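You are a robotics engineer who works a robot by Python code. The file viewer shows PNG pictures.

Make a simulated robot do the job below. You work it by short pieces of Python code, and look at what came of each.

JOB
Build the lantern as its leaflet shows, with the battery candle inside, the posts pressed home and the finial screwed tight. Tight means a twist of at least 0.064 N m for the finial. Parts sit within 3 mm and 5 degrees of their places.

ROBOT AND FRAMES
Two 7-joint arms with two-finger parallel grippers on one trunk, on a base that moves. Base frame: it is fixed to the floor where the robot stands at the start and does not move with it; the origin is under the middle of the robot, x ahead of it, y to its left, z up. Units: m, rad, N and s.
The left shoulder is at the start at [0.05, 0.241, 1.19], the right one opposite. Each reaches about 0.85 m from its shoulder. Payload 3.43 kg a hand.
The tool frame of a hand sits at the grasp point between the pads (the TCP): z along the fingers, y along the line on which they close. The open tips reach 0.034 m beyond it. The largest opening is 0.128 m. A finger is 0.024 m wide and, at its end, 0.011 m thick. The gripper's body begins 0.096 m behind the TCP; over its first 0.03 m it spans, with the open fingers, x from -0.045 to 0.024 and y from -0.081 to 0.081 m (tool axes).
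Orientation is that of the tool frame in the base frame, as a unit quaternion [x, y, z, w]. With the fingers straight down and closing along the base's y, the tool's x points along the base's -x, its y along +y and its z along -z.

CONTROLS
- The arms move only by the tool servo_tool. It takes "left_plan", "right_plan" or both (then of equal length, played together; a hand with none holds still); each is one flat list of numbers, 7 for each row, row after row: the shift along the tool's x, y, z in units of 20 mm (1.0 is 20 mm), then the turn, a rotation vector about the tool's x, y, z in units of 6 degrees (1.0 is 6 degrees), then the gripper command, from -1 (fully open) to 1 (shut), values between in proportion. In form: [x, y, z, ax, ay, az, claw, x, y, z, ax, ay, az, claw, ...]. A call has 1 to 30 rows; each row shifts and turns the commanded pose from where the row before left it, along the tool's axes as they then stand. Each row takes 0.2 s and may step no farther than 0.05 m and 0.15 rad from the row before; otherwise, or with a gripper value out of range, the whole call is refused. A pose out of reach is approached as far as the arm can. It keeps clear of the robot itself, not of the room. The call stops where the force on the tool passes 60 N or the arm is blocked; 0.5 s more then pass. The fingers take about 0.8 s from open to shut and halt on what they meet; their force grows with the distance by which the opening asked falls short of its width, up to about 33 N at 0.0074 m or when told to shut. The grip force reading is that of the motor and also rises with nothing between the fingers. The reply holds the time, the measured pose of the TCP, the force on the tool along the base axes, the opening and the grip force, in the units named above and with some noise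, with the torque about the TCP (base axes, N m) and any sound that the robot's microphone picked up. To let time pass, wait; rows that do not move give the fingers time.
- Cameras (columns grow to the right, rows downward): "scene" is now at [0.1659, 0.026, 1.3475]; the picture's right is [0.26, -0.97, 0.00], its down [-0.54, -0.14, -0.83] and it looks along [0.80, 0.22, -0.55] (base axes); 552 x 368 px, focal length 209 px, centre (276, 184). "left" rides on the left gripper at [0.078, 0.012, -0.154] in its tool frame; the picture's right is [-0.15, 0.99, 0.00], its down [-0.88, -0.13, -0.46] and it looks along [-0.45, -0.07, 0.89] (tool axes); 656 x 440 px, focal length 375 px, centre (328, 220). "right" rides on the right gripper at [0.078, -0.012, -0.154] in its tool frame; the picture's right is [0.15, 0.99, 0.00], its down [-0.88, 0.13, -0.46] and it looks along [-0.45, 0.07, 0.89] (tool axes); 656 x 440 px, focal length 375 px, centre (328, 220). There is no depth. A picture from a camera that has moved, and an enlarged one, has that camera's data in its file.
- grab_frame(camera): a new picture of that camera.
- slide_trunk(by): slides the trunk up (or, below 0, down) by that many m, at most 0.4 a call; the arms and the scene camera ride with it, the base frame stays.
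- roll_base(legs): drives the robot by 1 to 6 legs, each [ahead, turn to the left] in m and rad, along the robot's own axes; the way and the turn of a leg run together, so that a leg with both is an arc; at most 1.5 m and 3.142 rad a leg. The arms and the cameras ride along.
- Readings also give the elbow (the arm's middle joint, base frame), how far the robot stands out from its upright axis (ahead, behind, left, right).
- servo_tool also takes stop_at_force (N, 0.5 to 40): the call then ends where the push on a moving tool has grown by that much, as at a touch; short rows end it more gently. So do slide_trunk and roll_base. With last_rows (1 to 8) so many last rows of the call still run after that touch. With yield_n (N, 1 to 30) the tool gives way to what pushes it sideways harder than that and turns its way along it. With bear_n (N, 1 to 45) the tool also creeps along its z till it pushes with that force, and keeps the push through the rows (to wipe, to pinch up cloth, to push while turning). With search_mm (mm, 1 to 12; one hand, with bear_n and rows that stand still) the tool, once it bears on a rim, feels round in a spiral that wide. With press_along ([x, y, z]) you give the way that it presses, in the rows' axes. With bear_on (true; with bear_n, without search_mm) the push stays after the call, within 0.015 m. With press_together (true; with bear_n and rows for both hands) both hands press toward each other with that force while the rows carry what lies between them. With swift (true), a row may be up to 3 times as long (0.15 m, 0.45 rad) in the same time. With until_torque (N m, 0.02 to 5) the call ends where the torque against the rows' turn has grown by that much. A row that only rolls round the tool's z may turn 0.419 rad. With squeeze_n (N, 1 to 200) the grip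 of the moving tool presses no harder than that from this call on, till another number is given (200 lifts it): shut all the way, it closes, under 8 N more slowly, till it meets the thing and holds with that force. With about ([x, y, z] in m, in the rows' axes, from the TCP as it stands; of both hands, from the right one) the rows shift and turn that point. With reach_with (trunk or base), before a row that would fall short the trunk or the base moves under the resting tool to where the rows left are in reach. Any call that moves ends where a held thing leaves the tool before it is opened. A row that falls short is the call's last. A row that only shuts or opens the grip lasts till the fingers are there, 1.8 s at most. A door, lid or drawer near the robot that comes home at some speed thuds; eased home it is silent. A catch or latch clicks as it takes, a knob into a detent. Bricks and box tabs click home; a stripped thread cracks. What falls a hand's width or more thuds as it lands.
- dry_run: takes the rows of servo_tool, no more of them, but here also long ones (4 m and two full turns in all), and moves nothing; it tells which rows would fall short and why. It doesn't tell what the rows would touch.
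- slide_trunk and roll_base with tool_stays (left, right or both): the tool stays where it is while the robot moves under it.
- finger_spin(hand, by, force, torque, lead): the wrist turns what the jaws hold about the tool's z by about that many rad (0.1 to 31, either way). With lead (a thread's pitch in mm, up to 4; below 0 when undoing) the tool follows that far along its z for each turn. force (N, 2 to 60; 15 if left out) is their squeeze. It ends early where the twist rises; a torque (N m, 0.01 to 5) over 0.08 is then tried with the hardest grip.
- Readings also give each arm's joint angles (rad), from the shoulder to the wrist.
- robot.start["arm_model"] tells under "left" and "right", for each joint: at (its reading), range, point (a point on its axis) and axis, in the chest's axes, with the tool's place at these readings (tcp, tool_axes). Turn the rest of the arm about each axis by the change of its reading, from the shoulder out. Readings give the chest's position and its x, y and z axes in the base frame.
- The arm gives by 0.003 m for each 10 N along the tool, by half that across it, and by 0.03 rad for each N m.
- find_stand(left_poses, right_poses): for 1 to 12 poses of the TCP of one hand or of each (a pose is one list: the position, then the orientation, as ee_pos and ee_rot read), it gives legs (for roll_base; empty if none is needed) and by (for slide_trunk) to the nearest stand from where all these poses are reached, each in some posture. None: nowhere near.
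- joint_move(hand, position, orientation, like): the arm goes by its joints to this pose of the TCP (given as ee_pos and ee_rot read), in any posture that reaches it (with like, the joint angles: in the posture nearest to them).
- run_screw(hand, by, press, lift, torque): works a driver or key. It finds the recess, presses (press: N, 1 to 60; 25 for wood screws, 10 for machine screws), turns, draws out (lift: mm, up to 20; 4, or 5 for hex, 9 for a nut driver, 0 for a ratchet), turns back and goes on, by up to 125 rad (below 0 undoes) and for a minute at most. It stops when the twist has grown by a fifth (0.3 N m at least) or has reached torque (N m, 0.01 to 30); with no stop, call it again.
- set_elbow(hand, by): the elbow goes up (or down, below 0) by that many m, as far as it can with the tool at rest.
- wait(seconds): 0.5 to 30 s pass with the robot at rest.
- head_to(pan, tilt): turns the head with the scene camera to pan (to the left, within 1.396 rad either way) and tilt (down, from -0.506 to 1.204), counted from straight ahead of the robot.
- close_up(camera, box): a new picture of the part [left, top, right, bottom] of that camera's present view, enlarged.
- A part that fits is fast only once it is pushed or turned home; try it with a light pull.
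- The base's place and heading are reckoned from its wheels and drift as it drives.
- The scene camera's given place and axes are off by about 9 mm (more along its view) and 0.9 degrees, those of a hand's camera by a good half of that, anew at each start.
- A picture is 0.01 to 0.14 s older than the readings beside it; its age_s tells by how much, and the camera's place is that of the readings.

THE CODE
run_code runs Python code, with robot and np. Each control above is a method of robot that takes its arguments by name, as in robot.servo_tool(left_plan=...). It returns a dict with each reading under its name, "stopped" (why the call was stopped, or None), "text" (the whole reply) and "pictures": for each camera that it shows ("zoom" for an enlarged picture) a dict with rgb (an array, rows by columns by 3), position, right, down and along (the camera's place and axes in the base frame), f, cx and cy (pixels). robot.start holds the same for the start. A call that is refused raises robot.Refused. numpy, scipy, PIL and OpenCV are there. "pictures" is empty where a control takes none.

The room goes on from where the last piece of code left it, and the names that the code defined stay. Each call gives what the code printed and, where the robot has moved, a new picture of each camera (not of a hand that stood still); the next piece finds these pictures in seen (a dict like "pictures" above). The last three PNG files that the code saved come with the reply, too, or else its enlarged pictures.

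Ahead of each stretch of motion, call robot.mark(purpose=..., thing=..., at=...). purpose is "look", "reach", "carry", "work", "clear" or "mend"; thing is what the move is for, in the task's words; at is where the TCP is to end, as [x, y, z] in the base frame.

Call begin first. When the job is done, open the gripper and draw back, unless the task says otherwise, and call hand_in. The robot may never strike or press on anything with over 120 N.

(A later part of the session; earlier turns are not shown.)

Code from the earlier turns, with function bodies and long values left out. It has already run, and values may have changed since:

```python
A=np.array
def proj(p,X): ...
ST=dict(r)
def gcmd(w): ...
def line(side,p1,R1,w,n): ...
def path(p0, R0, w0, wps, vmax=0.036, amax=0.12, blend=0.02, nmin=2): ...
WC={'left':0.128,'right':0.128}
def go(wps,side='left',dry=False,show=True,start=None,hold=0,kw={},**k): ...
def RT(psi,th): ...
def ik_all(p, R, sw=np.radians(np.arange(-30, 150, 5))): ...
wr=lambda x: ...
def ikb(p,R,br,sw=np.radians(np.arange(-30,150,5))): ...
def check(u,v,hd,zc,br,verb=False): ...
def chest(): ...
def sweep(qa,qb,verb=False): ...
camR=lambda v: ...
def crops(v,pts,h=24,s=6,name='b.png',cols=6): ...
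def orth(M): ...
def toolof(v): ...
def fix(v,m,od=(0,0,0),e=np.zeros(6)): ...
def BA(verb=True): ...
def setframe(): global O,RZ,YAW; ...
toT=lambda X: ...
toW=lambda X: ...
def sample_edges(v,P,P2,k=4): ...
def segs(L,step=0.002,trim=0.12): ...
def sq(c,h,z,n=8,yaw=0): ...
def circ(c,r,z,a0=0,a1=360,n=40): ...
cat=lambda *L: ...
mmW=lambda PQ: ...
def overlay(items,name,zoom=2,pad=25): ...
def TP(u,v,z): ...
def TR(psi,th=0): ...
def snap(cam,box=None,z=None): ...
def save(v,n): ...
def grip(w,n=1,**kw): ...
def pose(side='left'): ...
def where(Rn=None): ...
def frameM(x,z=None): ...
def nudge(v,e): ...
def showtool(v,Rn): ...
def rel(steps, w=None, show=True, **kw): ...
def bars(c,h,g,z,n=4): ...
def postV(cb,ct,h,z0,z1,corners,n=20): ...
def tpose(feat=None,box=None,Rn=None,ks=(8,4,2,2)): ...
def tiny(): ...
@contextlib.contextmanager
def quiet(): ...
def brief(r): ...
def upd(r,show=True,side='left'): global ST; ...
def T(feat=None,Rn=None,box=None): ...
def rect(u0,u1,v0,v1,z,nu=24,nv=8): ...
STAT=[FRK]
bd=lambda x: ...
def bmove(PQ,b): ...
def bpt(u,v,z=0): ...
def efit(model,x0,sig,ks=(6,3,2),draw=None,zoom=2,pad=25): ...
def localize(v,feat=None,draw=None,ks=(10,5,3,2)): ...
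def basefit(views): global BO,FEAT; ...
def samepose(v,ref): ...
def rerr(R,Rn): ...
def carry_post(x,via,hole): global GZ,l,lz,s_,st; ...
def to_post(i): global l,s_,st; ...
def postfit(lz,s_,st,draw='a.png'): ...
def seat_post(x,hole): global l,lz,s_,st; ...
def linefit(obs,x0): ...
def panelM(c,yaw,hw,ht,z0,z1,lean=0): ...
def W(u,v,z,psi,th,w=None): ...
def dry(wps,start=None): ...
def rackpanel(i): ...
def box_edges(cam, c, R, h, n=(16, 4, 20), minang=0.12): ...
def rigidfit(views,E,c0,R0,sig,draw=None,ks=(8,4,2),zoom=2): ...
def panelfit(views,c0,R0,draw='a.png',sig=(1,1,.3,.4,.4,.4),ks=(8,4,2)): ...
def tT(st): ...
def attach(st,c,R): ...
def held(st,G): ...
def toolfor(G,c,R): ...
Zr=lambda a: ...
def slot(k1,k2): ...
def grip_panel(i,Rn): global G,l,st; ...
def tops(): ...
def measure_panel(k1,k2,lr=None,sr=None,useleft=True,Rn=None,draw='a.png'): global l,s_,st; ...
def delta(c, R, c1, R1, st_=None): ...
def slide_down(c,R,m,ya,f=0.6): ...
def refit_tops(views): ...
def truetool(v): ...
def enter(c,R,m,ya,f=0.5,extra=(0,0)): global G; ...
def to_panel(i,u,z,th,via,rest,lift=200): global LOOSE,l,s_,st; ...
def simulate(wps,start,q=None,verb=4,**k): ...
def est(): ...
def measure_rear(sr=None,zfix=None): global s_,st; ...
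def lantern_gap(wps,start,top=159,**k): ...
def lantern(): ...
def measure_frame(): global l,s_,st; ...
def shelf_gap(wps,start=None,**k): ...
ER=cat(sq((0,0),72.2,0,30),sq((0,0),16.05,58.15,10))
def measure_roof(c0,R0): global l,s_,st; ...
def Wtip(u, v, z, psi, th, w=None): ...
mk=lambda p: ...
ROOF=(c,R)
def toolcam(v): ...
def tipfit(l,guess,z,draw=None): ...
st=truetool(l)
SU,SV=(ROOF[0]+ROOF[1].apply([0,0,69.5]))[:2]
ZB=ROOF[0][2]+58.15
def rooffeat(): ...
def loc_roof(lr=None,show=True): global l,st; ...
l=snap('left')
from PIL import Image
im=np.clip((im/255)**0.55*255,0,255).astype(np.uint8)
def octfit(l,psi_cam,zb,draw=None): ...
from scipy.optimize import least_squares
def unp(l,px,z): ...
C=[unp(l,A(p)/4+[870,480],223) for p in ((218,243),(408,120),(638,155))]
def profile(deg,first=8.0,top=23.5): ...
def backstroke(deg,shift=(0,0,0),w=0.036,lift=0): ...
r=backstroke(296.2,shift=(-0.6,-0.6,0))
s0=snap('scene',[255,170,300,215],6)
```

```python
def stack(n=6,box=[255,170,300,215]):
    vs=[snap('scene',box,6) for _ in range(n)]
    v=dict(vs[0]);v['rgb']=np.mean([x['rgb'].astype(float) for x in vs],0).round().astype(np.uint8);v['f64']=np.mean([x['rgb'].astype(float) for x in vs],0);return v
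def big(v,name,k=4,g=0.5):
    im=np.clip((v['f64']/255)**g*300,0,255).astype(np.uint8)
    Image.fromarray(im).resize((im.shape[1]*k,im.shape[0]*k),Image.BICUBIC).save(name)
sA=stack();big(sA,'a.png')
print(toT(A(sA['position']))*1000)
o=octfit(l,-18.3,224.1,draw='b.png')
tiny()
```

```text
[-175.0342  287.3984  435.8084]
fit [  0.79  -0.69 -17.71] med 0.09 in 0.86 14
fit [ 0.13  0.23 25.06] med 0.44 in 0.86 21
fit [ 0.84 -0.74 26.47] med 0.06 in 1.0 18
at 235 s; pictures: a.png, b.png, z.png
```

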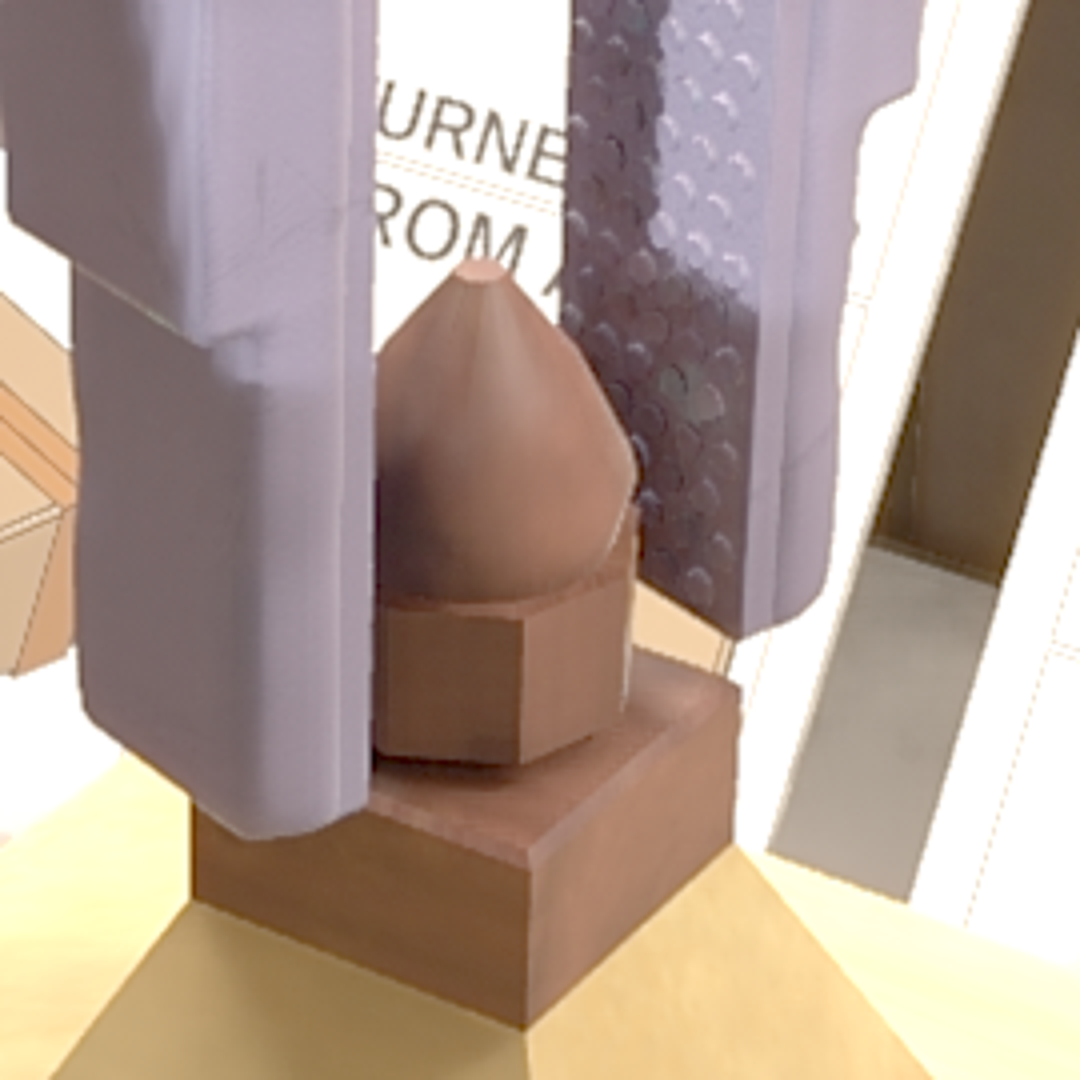

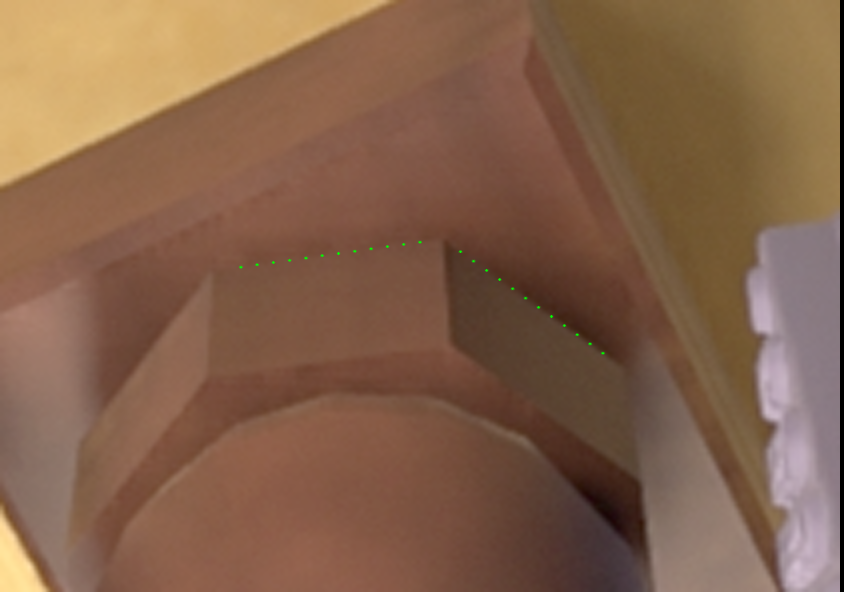

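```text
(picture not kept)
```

```python
def pj(v,P): return proj(v,toW(A(P,float).reshape(-1,3)/1000))
Rc=25/2/np.cos(np.pi/8)
def res(x):
    cu,cv_,hw,zb0,zt,ch,zf,ztip,zo=x
    P=[(cu-hw,cv_+hw,zb0),(cu+hw,cv_+hw,zb0),(cu-hw,cv_-hw,zb0),(cu-hw,cv_+hw,zt-ch),(cu-hw+ch,cv_+hw-ch,zt),(cu-hw,cv_-hw,zt-ch),(cu,cv_,ztip)]
    for a,z in ((139,zf),(184,zf),(139,zo)): P.append((cu+Rc*np.cos(np.radians(a)),cv_+Rc*np.sin(np.radians(a)),z))
    px=A([(527,1028),(191,899),(735,843),(529,867),(529,849),(740,688),(482,269),(520,763),(622,722),(523,619)])/4
    return np.r_[(pj(sA,P)-px).ravel(),(zt-ZB)*3]
s=least_squares(res,[SU,SV,16,207,ZB,1,224,260,236]);print(np.round(s.x,2),np.round(s.fun,1))
tiny()
```

```text
[  1.37  -1.24  15.88 204.97 220.92   1.01 223.62 259.99 236.79] [ 0.5  0.6  0.3  0.3 -1.1 -1.   1.2  0.8  0.2 -0.  -0.3 -0.8 -0.9 -0.  -0.   0.4 -0.2 -0.4  0.3  0.   0. ]
at 235 s; pictures: z.png
```

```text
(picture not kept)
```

```python
def stroke(deg,top=23.5,first=12,**kw):
    rows=[]
    for a in profile(deg,first=first,top=top): rows+=[0,0,0,0,0,float(a/6),1]
    return upd(robot.servo_tool(left_plan=rows,**kw))
def fz():
    with quiet():
        a=tipfit(l,[SU,SV],FZ[0]);b=tipfit(l,a[:2],FZ[0]+1)
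    d=(b-a)[:2];t=np.dot(A([SU+.2,SV])-a[:2],d)/np.dot(d,d);FZ[0]+=t
    print('tip z',round(FZ[0],2),'side',np.round(a[:2]+t*d-[SU,SV],2))
FZ=[260.0];fz()
grip(0,squeeze_n=20)
loc_roof();fz()
r=stroke(270,bear_n=3,until_torque=0.06)
print(r['left_joint angles'],r['left_elbow'],r.get("left joints allow a turn about the tool's z of"))
loc_roof();fz()
sB=stack(3);big(sB,'a.png',k=3)
tiny()
```

```text
tip z 260.52 side [0.21 0.03]
t 236.3 stop None T [  2.9   1.6 262.8] F [0.5, 0.4, -0.9] M [-0.02, -0.02, -0.02] w 0.0245 gf 18.5 ['left_mean force: [0.1, -0.22, -0.01]']
tool [  1.36  -1.03 262.57] axis at finial [ 0.62 -0.09] lean deg [-0.05 -0.  ] psi -18.4
tip z 260.54 side [ 0.16 -0.09]
t 239.7 stop None T [  1.9   1.9 261.5] F [1.1, 1.1, 2.7] M [0.01, -0.01, -0.01] w 0.0245 gf 18.5 []
[1.908, 0.724, -1.326, 1.581, 1.855, -2.025, -2.541] [0.949, 0.4284, 1.272] [0.349, -5.934]
tool [  0.9   -0.45 261.84] axis at finial [0.13 0.48] lean deg [-0.    0.01] psi 71.5
tip z 259.75 side [0.11 0.04]
at 240 s; pictures: scene, left, a.png, z.png
```

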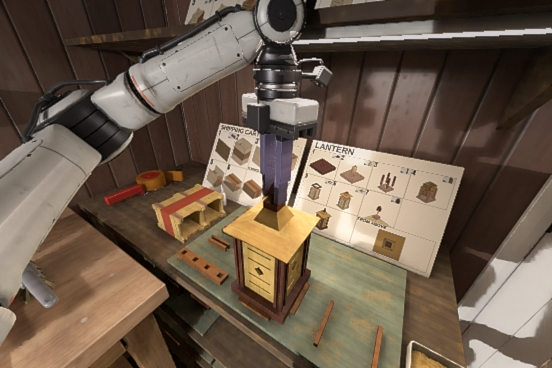

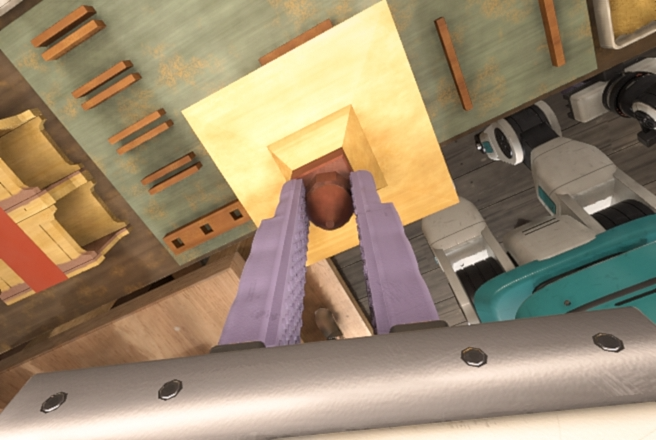

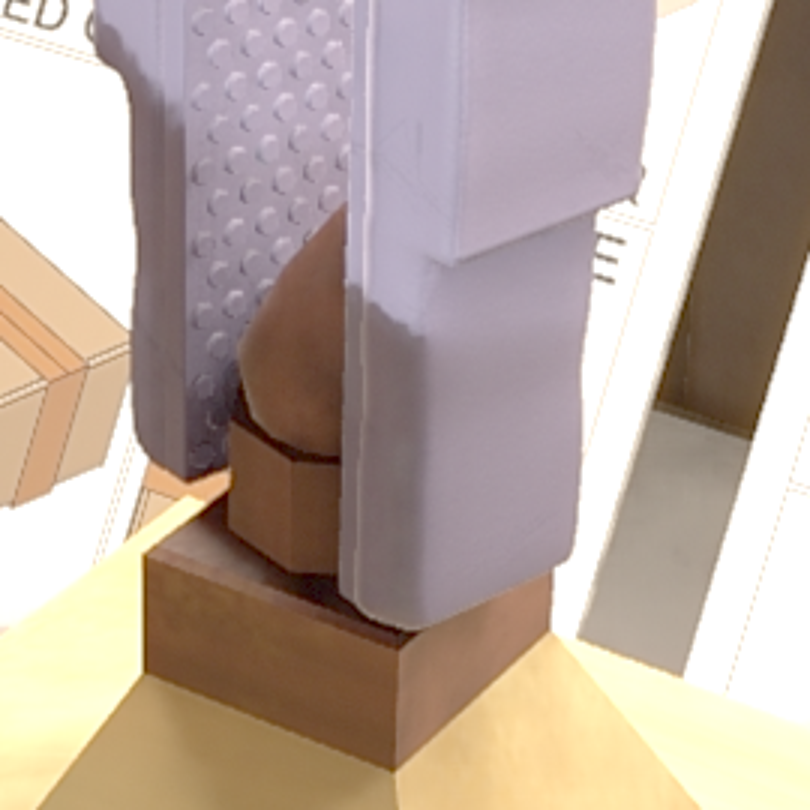

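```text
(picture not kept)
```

```python
for i in range(2):
    tp=tT(st)[0]
    r=backstroke(270,shift=(0,0,min(1.5,max(0,262.2-tp[2]+0.8))))
    if r['stopped']: break
    loc_roof()
    if np.abs(tT(st)[0]-[SU,SV,262.2]).max()>1.8: print('off');break
    grip(0,squeeze_n=20)
    r=stroke(270,bear_n=3,until_torque=0.06)
    loc_roof();fz()
    if r['stopped']: break
print(r['left_joint angles'],r['left_elbow'],r.get("left joints allow a turn about the tool's z of"))
sB=stack(3);big(sB,'a.png',k=4)
tiny()
```

```text
t 243.1 stop None T [  0.8   1.9 261.4] F [-0.2, -0.8, -1.3] M [-0.05, 0.0, -0.01] w 0.0365 gf 0.1 []
tool [  0.54  -1.01 261.85] axis at finial [-0.21 -0.1 ] lean deg [-0.04  0.06] psi -18.3
t 244.0 stop None T [  0.7   2.1 261.5] F [0.5, 0.5, -0.6] M [0.02, 0.01, 0.01] w 0.0244 gf 18.2 ['left_mean force: [0.0, -0.15, -0.03]']
t 247.2 stop None T [  2.1   2.5 260.5] F [-0.7, -0.3, 2.2] M [0.09, 0.0, 0.0] w 0.0244 gf 19.0 []
tool [  0.76  -1.21 261.2 ] axis at finial [-0.06 -0.28] lean deg [0.08 0.02] psi 71.7
tip z 258.99 side [0.19 0.  ]
t 251.1 stop None T [  1.6   2.1 260.6] F [-0.5, -0.9, 0.1] M [0.02, 0.01, 0.0] w 0.0363 gf 0.2 []
tool [  0.42  -1.43 261.29] axis at finial [-0.21 -0.52] lean deg [-0.26  0.05] psi -18.0
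t 252.0 stop None T [  1.7   2.4 260.7] F [-0.1, -0.4, -0.6] M [-0.01, 0.02, -0.01] w 0.0243 gf 18.5 ['left_mean force: [-0.11, -0.04, 0.15]']
t 255.3 stop None T [  0.3   1.1 259.9] F [-0.6, -0.6, 2.3] M [0.03, 0.01, 0.01] w 0.0247 gf 18.8 []
tool [  0.77  -1.01 260.59] axis at finial [-0.02 -0.19] lean deg [0.04 0.22] psi 71.5
tip z 259.3 side [0.14 0.02]
[1.901, 0.728, -1.321, 1.588, 1.85, -2.023, -2.539] [0.9501, 0.4274, 1.2723] [0.349, -5.934]
at 255 s; pictures: scene, a.png, z.png
```

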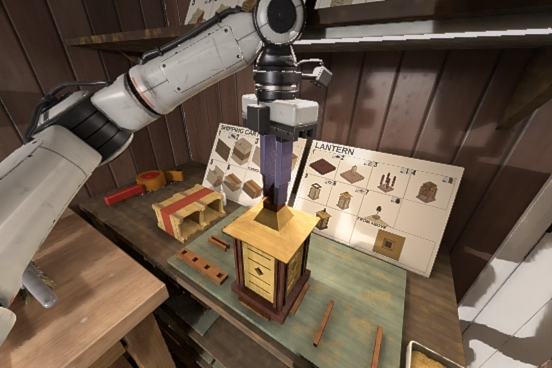

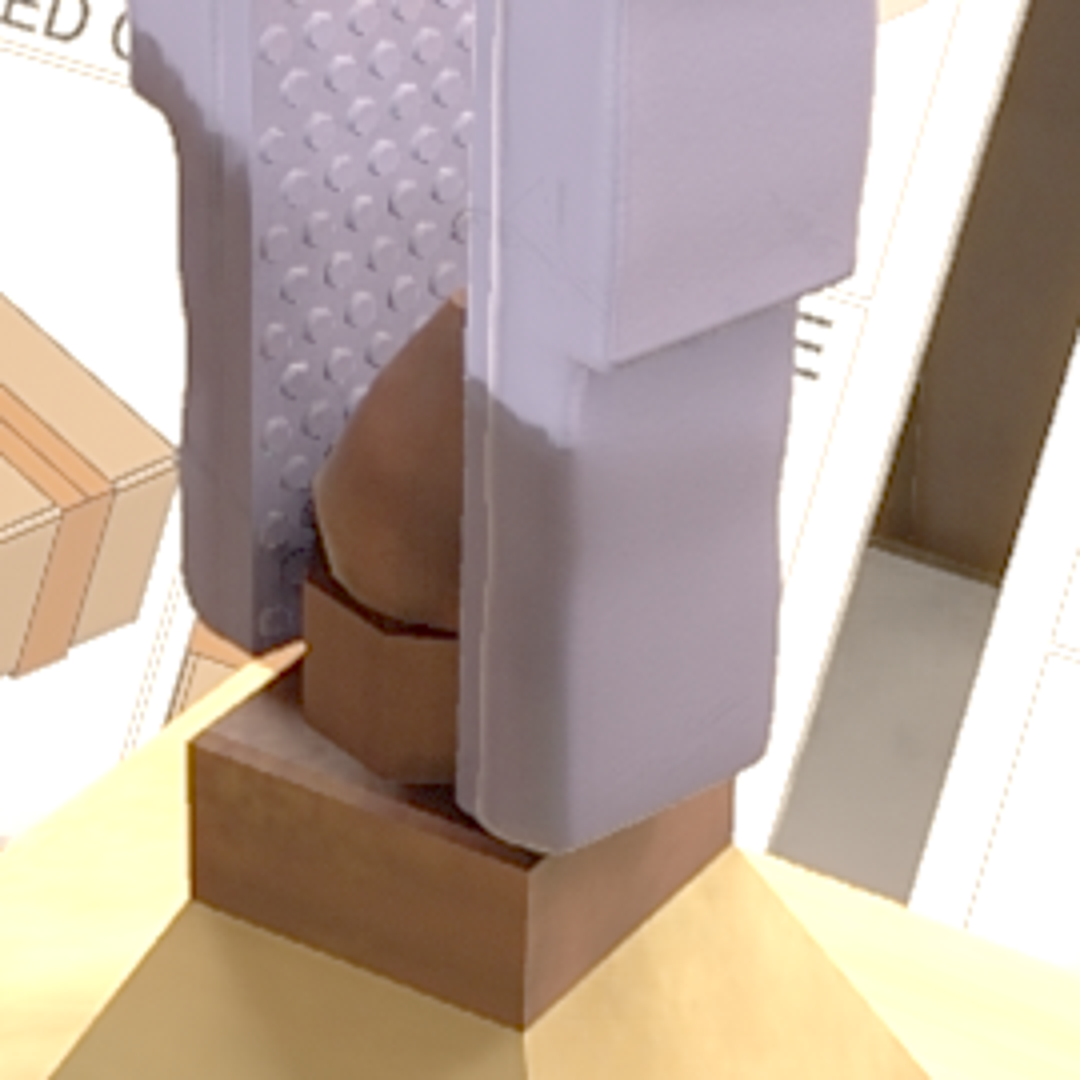

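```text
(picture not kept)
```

```python
r=backstroke(270,shift=(0.2,0.2,1.5))
loc_roof();fz()
sC=stack();big(sC,'a.png')
print(r['left_joint angles'],r['left_elbow'])
tiny()
```

```text
t 259.0 stop None T [ -0.1   1.3 260.3] F [-0.2, 0.5, -0.7] M [0.0, 0.0, -0.01] w 0.0366 gf 0.0 []
tool [  0.54  -0.62 260.87] axis at finial [-0.13  0.39] lean deg [-0.17 -0.13] psi -18.3
tip z 258.3 side [ 0.18 -0.04]
[2.473, 0.644, -2.154, 1.581, 2.248, -1.621, 1.958] [0.9199, 0.4859, 1.3852]
at 259 s; pictures: scene, left, a.png, z.png
```

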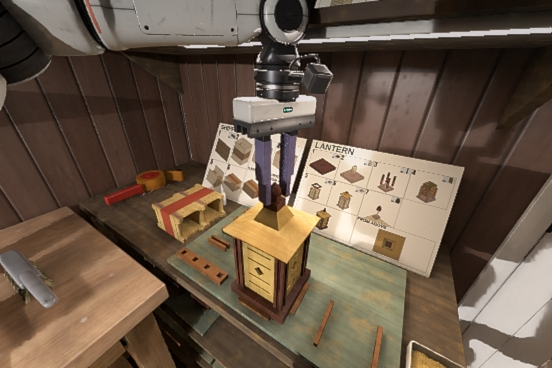

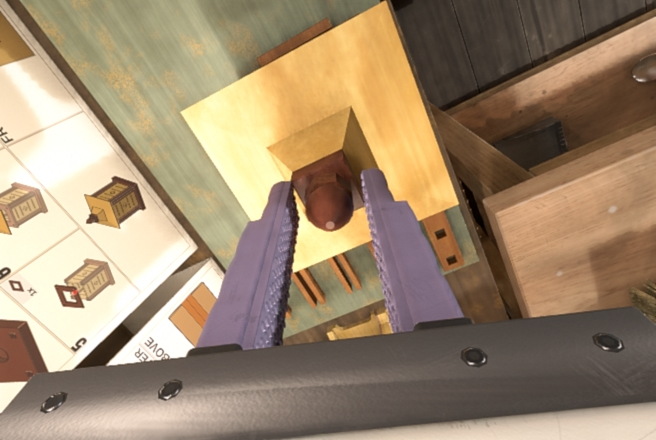

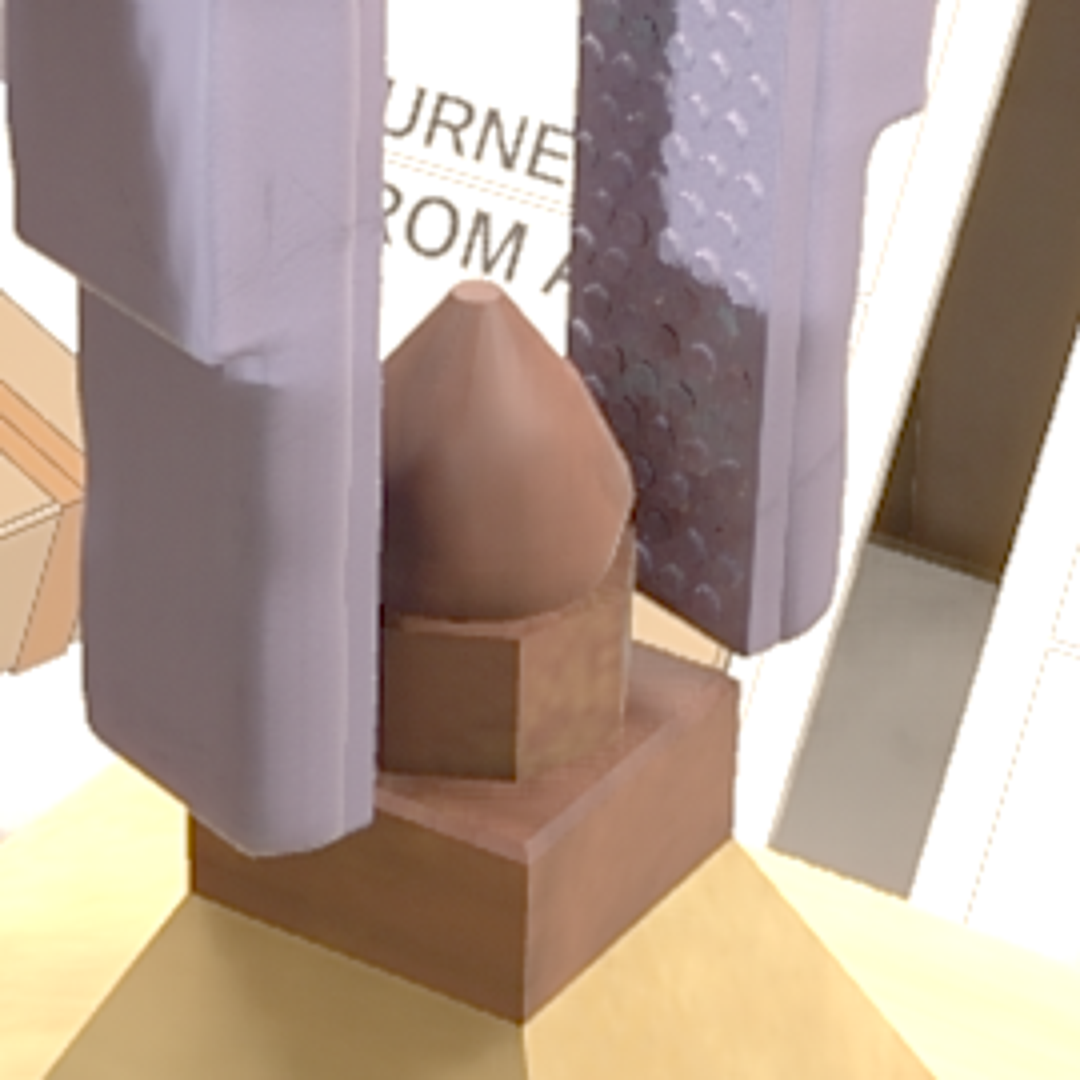

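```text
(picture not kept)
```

```python
grip(0,squeeze_n=8)
r=upd(robot.servo_tool(left_plan=[0,0,0,0,0,1.1,1]*30,bear_n=2,until_torque=0.045))
print(r['text'])
loc_roof();fz()
sB=stack(3);big(sB,'a.png',k=3)
tiny()
```

```text
t 260.5 stop None T [  0.3   1.4 260.3] F [0.5, -0.3, 0.5] M [0.0, 0.02, -0.05] w 0.025 gf 9.1 ['left_mean force: [0.2, -0.1, -0.06]']
t 262.8 stop stopped in row 9 (left hand): the torque grew by the amount asked; the commanded pose is now the measured one T [  0.4   1.6 260.2] F [0.4, 0.2, 0.4] M [0.01, -0.02, -0.08] w 0.025 gf 9.7 []
clock: 262.8
left_ee_pos: [0.7702, 0.2262, 1.1737]
left_ee_rot: [0.504, 0.864, -0.001, 0.002]
left_wrist_force: [0.4, 0.2, 0.4]
left_moment: [0.01, -0.02, -0.08]
left_gripper_width: 0.025
left_grasp_force: 9.7
left_joint angles: [2.347, 0.703, -1.957, 1.59, 2.14, -1.71, 1.166]
left_elbow: [0.9385, 0.4733, 1.3599]
right_ee_pos: [0.3228, 0.3955, 0.5495]
right_ee_rot: [0.647, 0.763, -0.001, 0.0]
right_wrist_force: [-0.4, -0.3, 0.8]
right_moment: [-0.02, 0.02, -0.02]
right_gripper_width: 0.0208
right_grasp_force: 0.1
right_joint angles: [-0.408, 0.145, -0.295, 1.684, 0.01, -1.255, 0.319]
right_elbow: [0.191, 0.6439, 0.8968]
left joints allow a turn about the tool's z of: [4.189, -2.094]
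trunk travel left (down, up): [-0.359, 0.042]
robot x, y, heading: [0.4796, 0.6325, -1.409]
stands out: [0.496, 0.28, 0.499, 0.337]
chest position: [0.4777, 0.6345, 1.188]
chest axes: [[0.1606, -0.987, 0.0], [0.987, 0.1606, 0.0], [0.0, 0.0, 1.0]]
head pan, tilt: [0.52, 0.501]
stopped in row 9 (left hand): the torque grew by the amount asked; the commanded pose is now the measured one
tool [  0.89  -0.74 260.77] axis at finial [0.17 0.07] lean deg [-0.08  0.22] psi -67.9
tip z 258.2 side [ 0.07 -0.04]
at 263 s; pictures: scene, left, a.png, z.png
```

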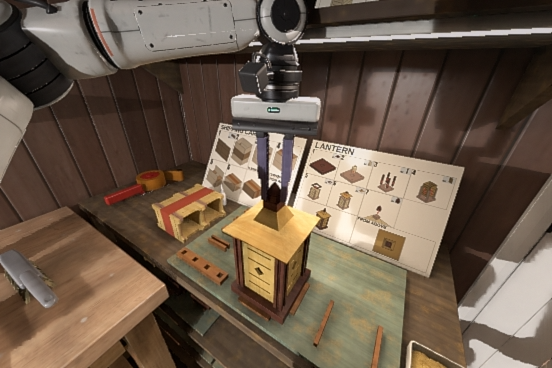

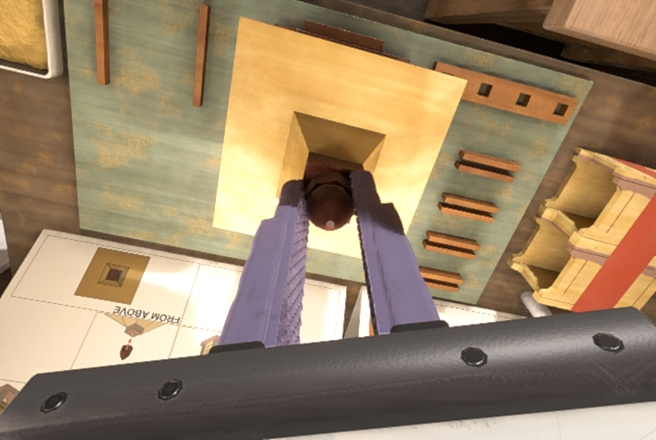

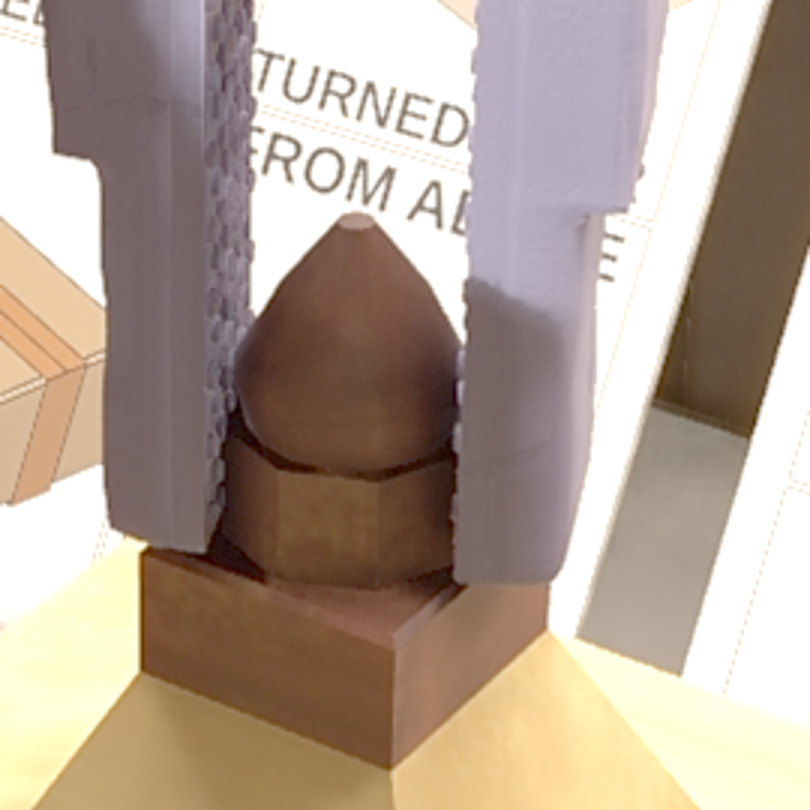

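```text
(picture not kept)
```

```python
r=upd(robot.wait(seconds=0.5));print(r['text'][:420]);print([k for k in r if 'mean' in k])
g_=robot.grab_frame(camera='left');print([k for k in g_]);print(g_.get('text','')[:300])
o=octfit(l,-67.9,221.9,draw='b.png')
tiny()
```

```text
t 263.3 stop None T [  0.4   1.6 260.2] F [0.0, -0.4, -0.2] M [-0.01, 0.0, -0.04] w 0.025 gf 9.2 ['left_mean force: [0.11, -0.47, 0.39]']
clock: 263.3
left_ee_pos: [0.7702, 0.2262, 1.1737]
left_ee_rot: [0.504, 0.864, -0.001, 0.002]
left_wrist_force: [0.0, -0.4, -0.2]
left_mean force: [0.11, -0.47, 0.39]
left_moment: [-0.01, 0.0, -0.04]
left_gripper_width: 0.025
left_grasp_force: 9.2
left_joint angles: [2.347, 0.703, -1.957, 1.59, 2.14, -1.71, 1.166]
left_elbow: [0.9385, 0.4733, 1.3599]
right_ee_pos: [0.3228, 0.3955, 0.5495]
right_ee_rot: [0.647, 0.763,
['left_mean force', 'right_mean force']
['stopped', 'text', 'taken', 'pictures']
taken
fit [  1.31  -0.6  -14.36] med 0.36 in 0.67 15
fit [ 0.63 -0.83 20.62] med 0.13 in 1.0 22
fit [ 0.93 -0.73 21.31] med 0.09 in 1.0 22
at 263 s; pictures: scene, b.png, z.png
```

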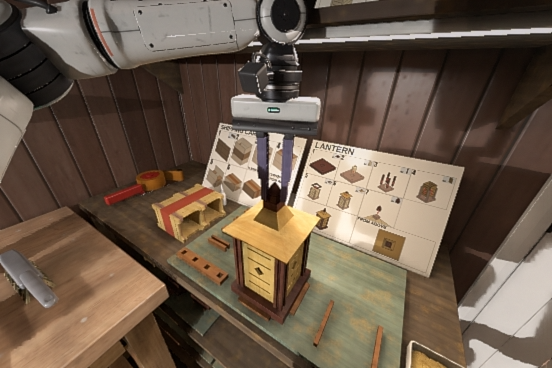

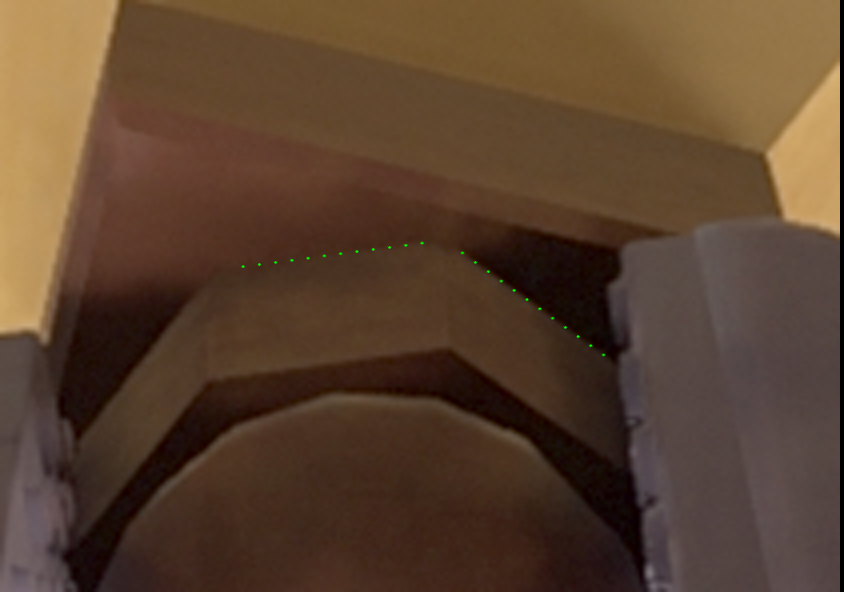

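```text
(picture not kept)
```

```python
r=upd(robot.servo_tool(left_plan=[0,0,0,0,0,1/6,1]*8,until_torque=0.15,squeeze_n=15))
print(r['text'][:260]); print(r['text'].split('\n')[-2:])
loc_roof();fz()
o=octfit(l,-73,221.9,draw='b.png')
tiny()
```

```text
t 265.2 stop None T [  1.9   1.6 260.5] F [-0.2, -0.1, 0.2] M [0.02, 0.01, 0.07] w 0.0243 gf 12.2 []
clock: 265.2
left_ee_pos: [0.7717, 0.2264, 1.174]
left_ee_rot: [0.563, 0.826, -0.001, 0.002]
left_wrist_force: [-0.2, -0.1, 0.2]
left_moment: [0.02, 0.01, 0.07]
left_gripper_width: 0.0243
left_grasp_force: 12.2
left_joint angles: [2.328, 0.71, -1.929, 1.59, 2.
['chest axes: [[0.1606, -0.987, 0.0], [0.987, 0.1606, 0.0], [0.0, 0.0, 1.0]]', 'head pan, tilt: [0.52, 0.501]']
tool [  0.78  -0.73 260.73] axis at finial [0.03 0.1 ] lean deg [-0.05  0.18] psi -75.9
tip z 258.19 side [-0.09 -0.04]
fit [ 0.5  -0.72 13.52] med 0.08 in 1.0 24
fit [ 0.62 -0.62 13.64] med 0.29 in 1.0 36
fit [ 0.77 -0.66 13.53] med 0.07 in 1.0 24
at 265 s; pictures: scene, left, b.png, z.png
```

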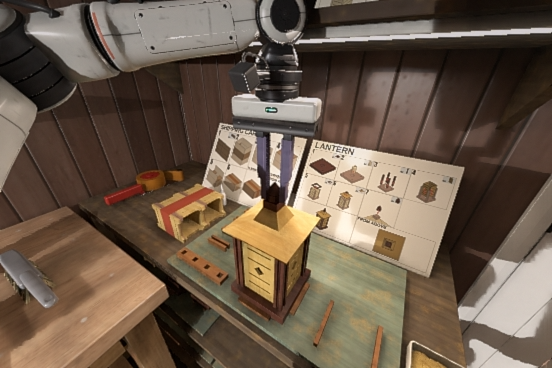

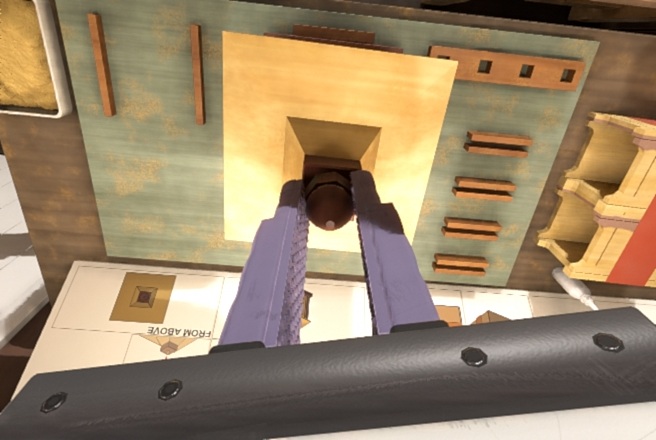

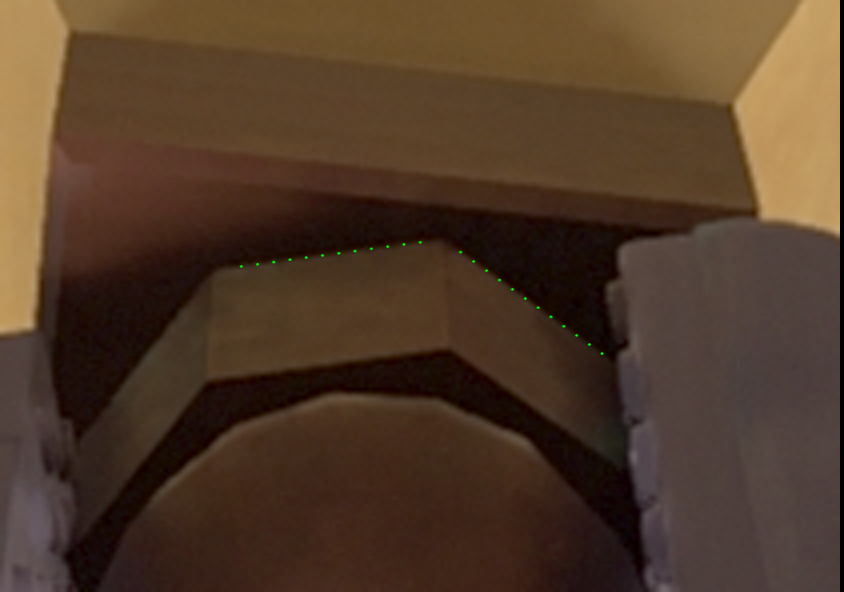

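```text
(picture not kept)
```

```python
r=upd(robot.servo_tool(left_plan=[0,0,0,0,0,1.5/6,1]*10,until_torque=0.06))
print(r['text'][:260]); print(r['text'].split('\n')[-2:])
loc_roof();fz()
o=octfit(l,-90,221.9)
sB=stack(3);big(sB,'a.png',k=3)
tiny()
```

```text
t 269.0 stop stopped in row 10 (left hand): the torque grew by the amount asked; the commanded pose is now the measured one T [  1.5   1.1 260.4] F [-1.1, -0.3, -0.1] M [-0.02, 0.03, -0.08] w 0.0249 gf 12.7 []
clock: 269.0
left_ee_pos: [0.7714, 0.2259, 1.1739]
left_ee_rot: [0.661, 0.75, -0.002, 0.0]
left_wrist_force: [-1.1, -0.3, -0.1]
left_moment: [-0.02, 0.03, -0.08]
left_gripper_width: 0.0249
left_grasp_force: 12.7
left_joint angles: [2.311, 0.714, -1.902, 1.585,
['head pan, tilt: [0.52, 0.501]', 'stopped in row 10 (left hand): the torque grew by the amount asked; the commanded pose is now the measured one']
tool [  0.57  -0.97 260.62] axis at finial [-0.27 -0.1 ] lean deg [0.12 0.12] psi -90.4
tip z 258.13 side [-0.39  0.08]
fit [ 0.38 -0.5   0.65] med 0.22 in 1.0 36
fit [ 0.48 -0.56  0.52] med 0.04 in 1.0 24
fit [ 0.28 -0.56 45.57] med 0.09 in 1.0 24
at 269 s; pictures: scene, left, a.png, z.png
```

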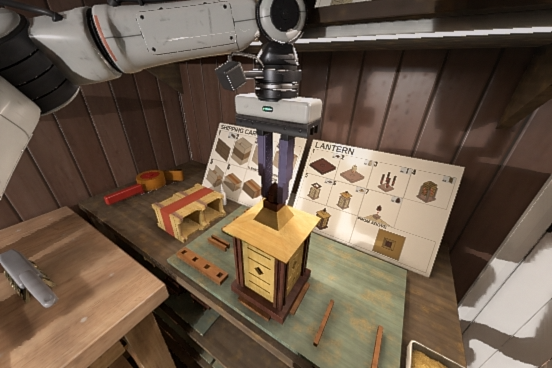

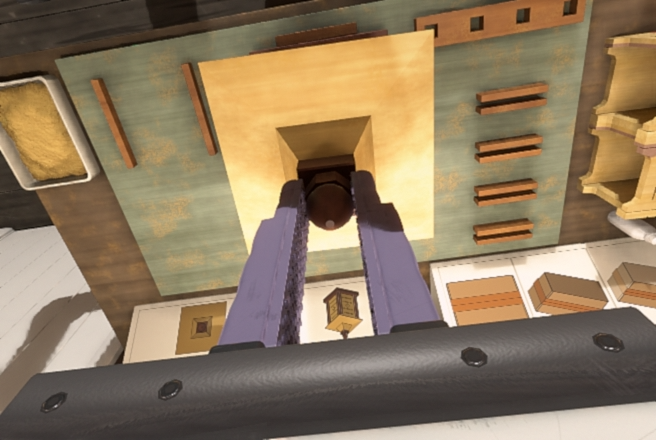

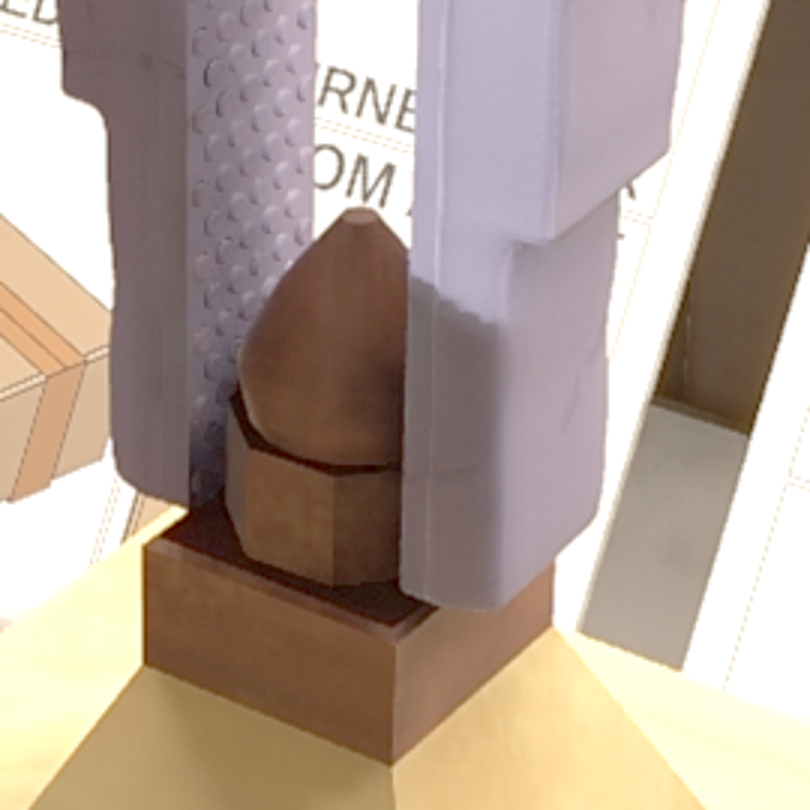

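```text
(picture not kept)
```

```python
def twist(n=4):
    m=[ST['left_moment'][2]]
    for i in range(n): m.append(upd(robot.wait(seconds=0.5),False)['left_moment'][2])
    print('Mz',m,'mean',round(np.mean(m),3))
twist(3)
def roofpose():
    with quiet():
        l2=localize(nudge(snap('left'),[-1,-2,0,0,0,0]),STAT,ks=(14,8,4,2,2))
    c,R=rigidfit([l2],[ER],*ROOF,[2,2,1,1,1,2])
    print('roof',np.round(c,2),np.round(np.degrees(R.as_rotvec()),2),' was',np.round(ROOF[0],2),np.round(np.degrees(ROOF[1].as_rotvec()),2))
    p,Rt=tT(truetool(l2));xx=-Rt.apply([1,0,0]);print('tool',np.round(p,2),round(np.degrees(np.arctan2(xx[1],xx[0])),2))
    return l2
l2=roofpose()
save(l2,'a.png')
tiny()
```

```text
Mz [-0.08, -0.05, -0.01, -0.04] mean -0.045
fit [-0.55  0.38 -0.21  0.11  1.06 -1.01] med 0.1 in 0.88 132
roof [  0.31  -0.56 162.56] [ 0.11  0.99 -1.65]  was [  0.86  -0.94 162.77] [ 0.   -0.07 -0.64]
tool [ -0.03  -0.69 260.55] -90.41
at 270 s; pictures: scene, a.png, z.png
```

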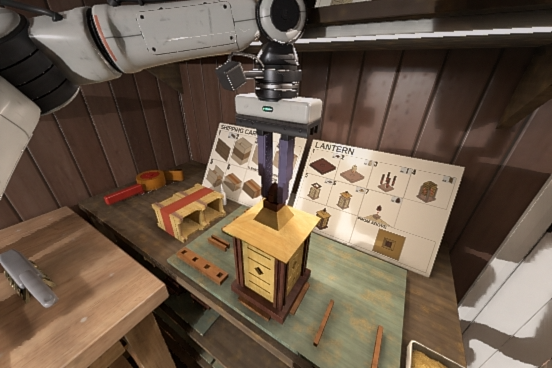

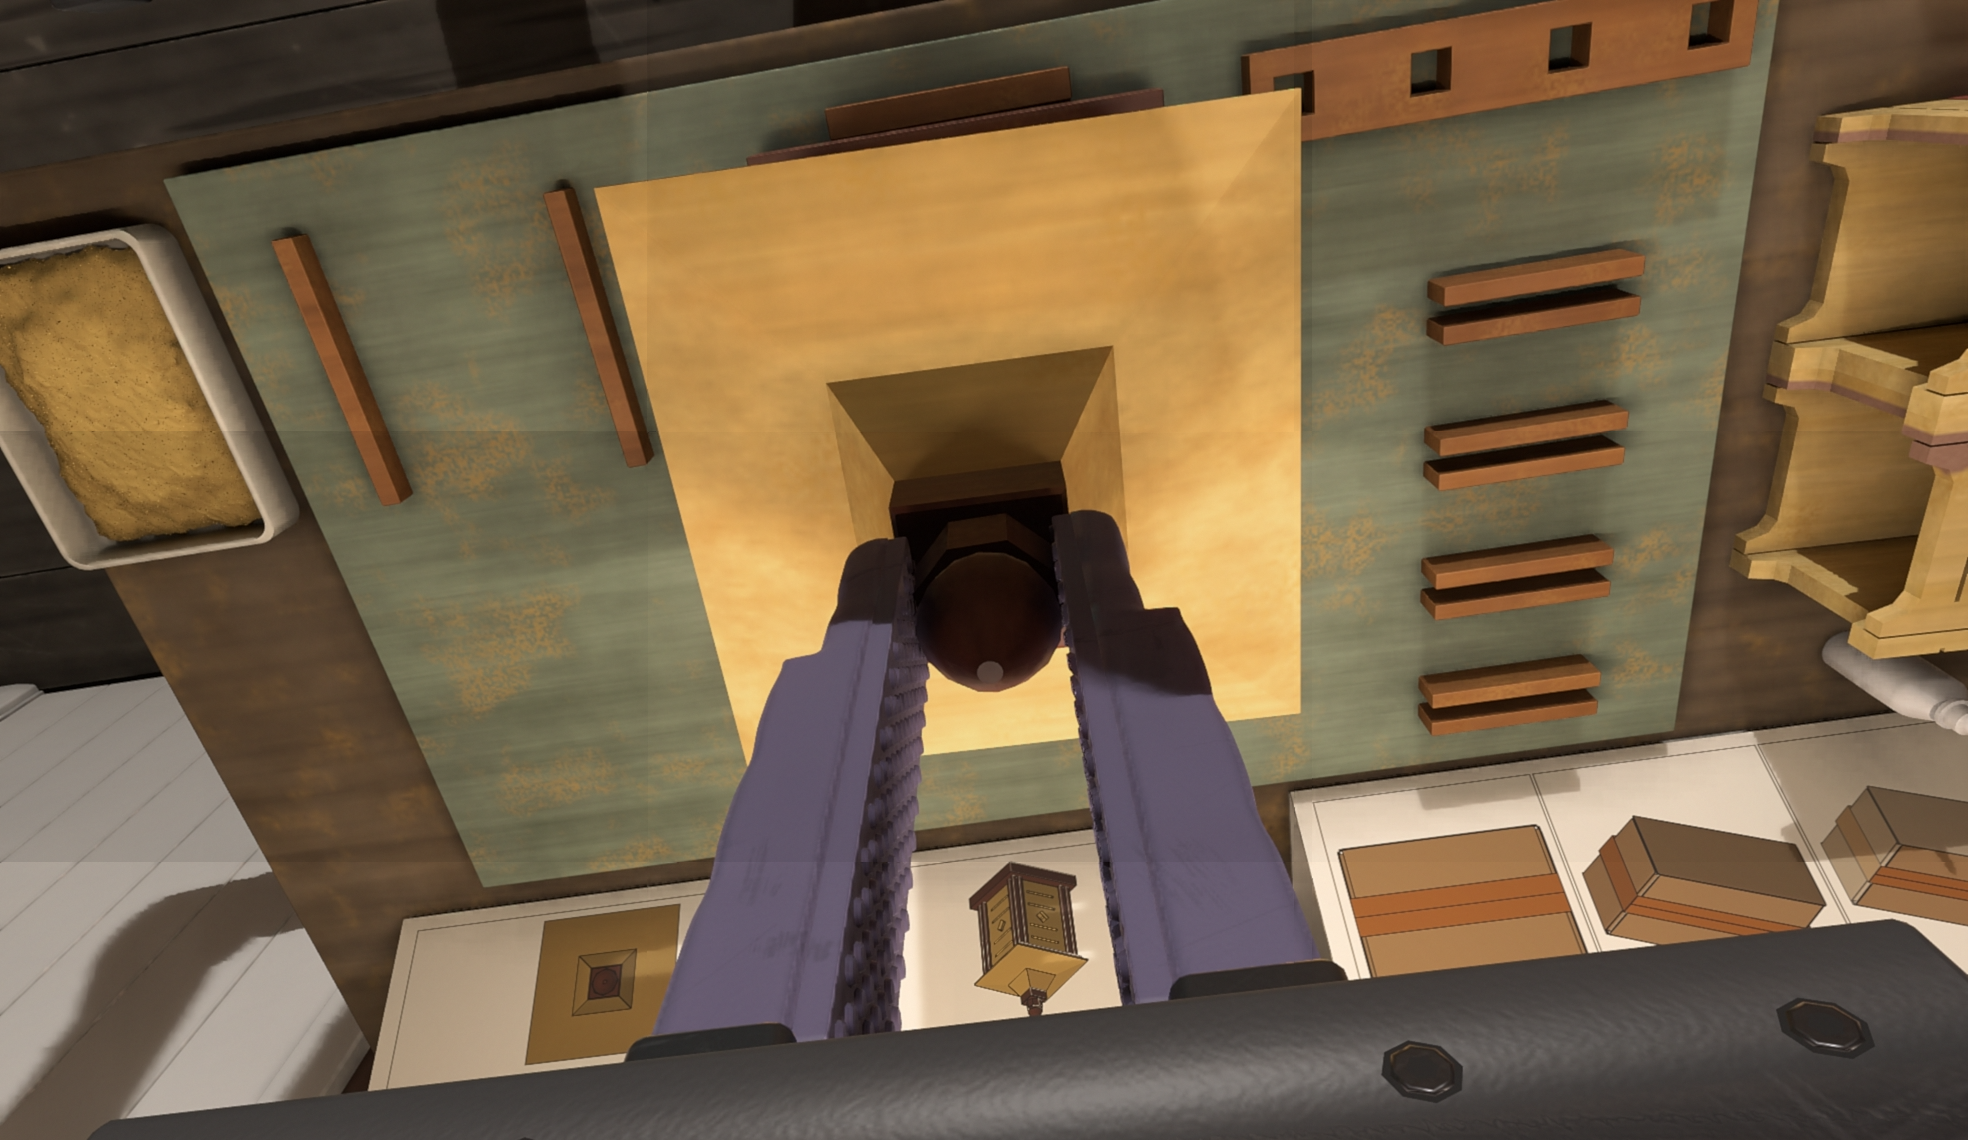

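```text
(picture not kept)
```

```python
with quiet(): s2=localize(snap('scene',[160,130,410,365]),STAT,ks=(14,8,4,2,2))
for views in ([s2],[l2],[s2,l2]):
    c,R=rigidfit(views,[ER]*len(views),*ROOF,[2,2,1,1,1,2],ks=(12,8,4,2,2),draw='a.png')
    print('roof',np.round(c,2),np.round(np.degrees(R.as_rotvec()),2))
tiny()
```

```text
fit [-0.77  0.36 -0.26  0.05 -0.02 -1.04] med 0.09 in 0.93 135
roof [  0.09  -0.57 162.52] [ 0.05 -0.09 -1.68]
fit [-0.55  0.38 -0.22  0.11  1.06 -1.02] med 0.1 in 0.88 132
roof [  0.31  -0.56 162.56] [ 0.1   0.99 -1.66]
fit [-0.89  0.41 -0.15  0.06  0.05 -1.02] med 0.17 in 0.92 263
roof [ -0.03  -0.53 162.63] [ 0.06 -0.02 -1.66]
at 270 s; pictures: a.png, z.png
```

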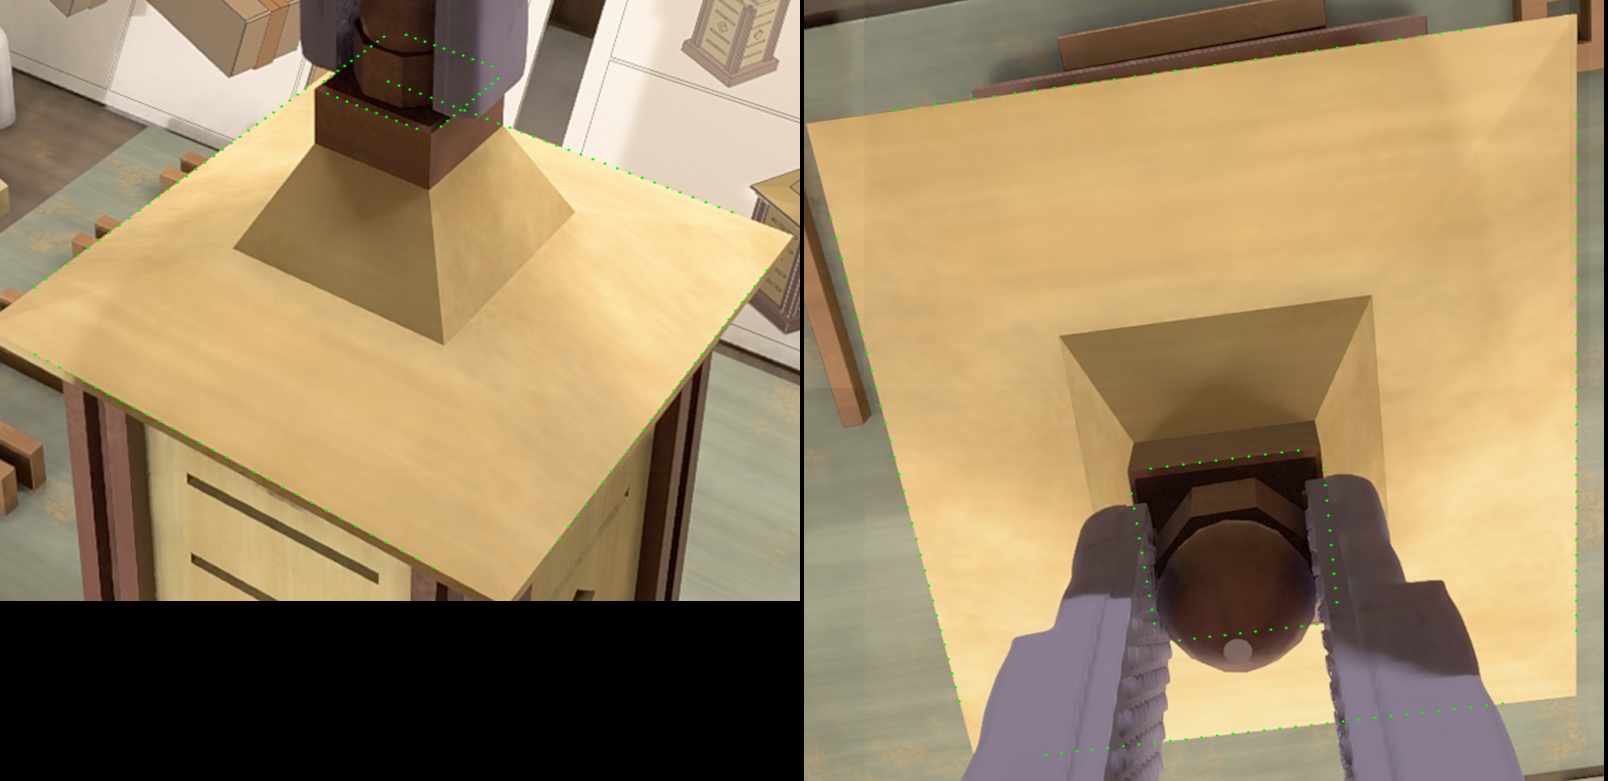

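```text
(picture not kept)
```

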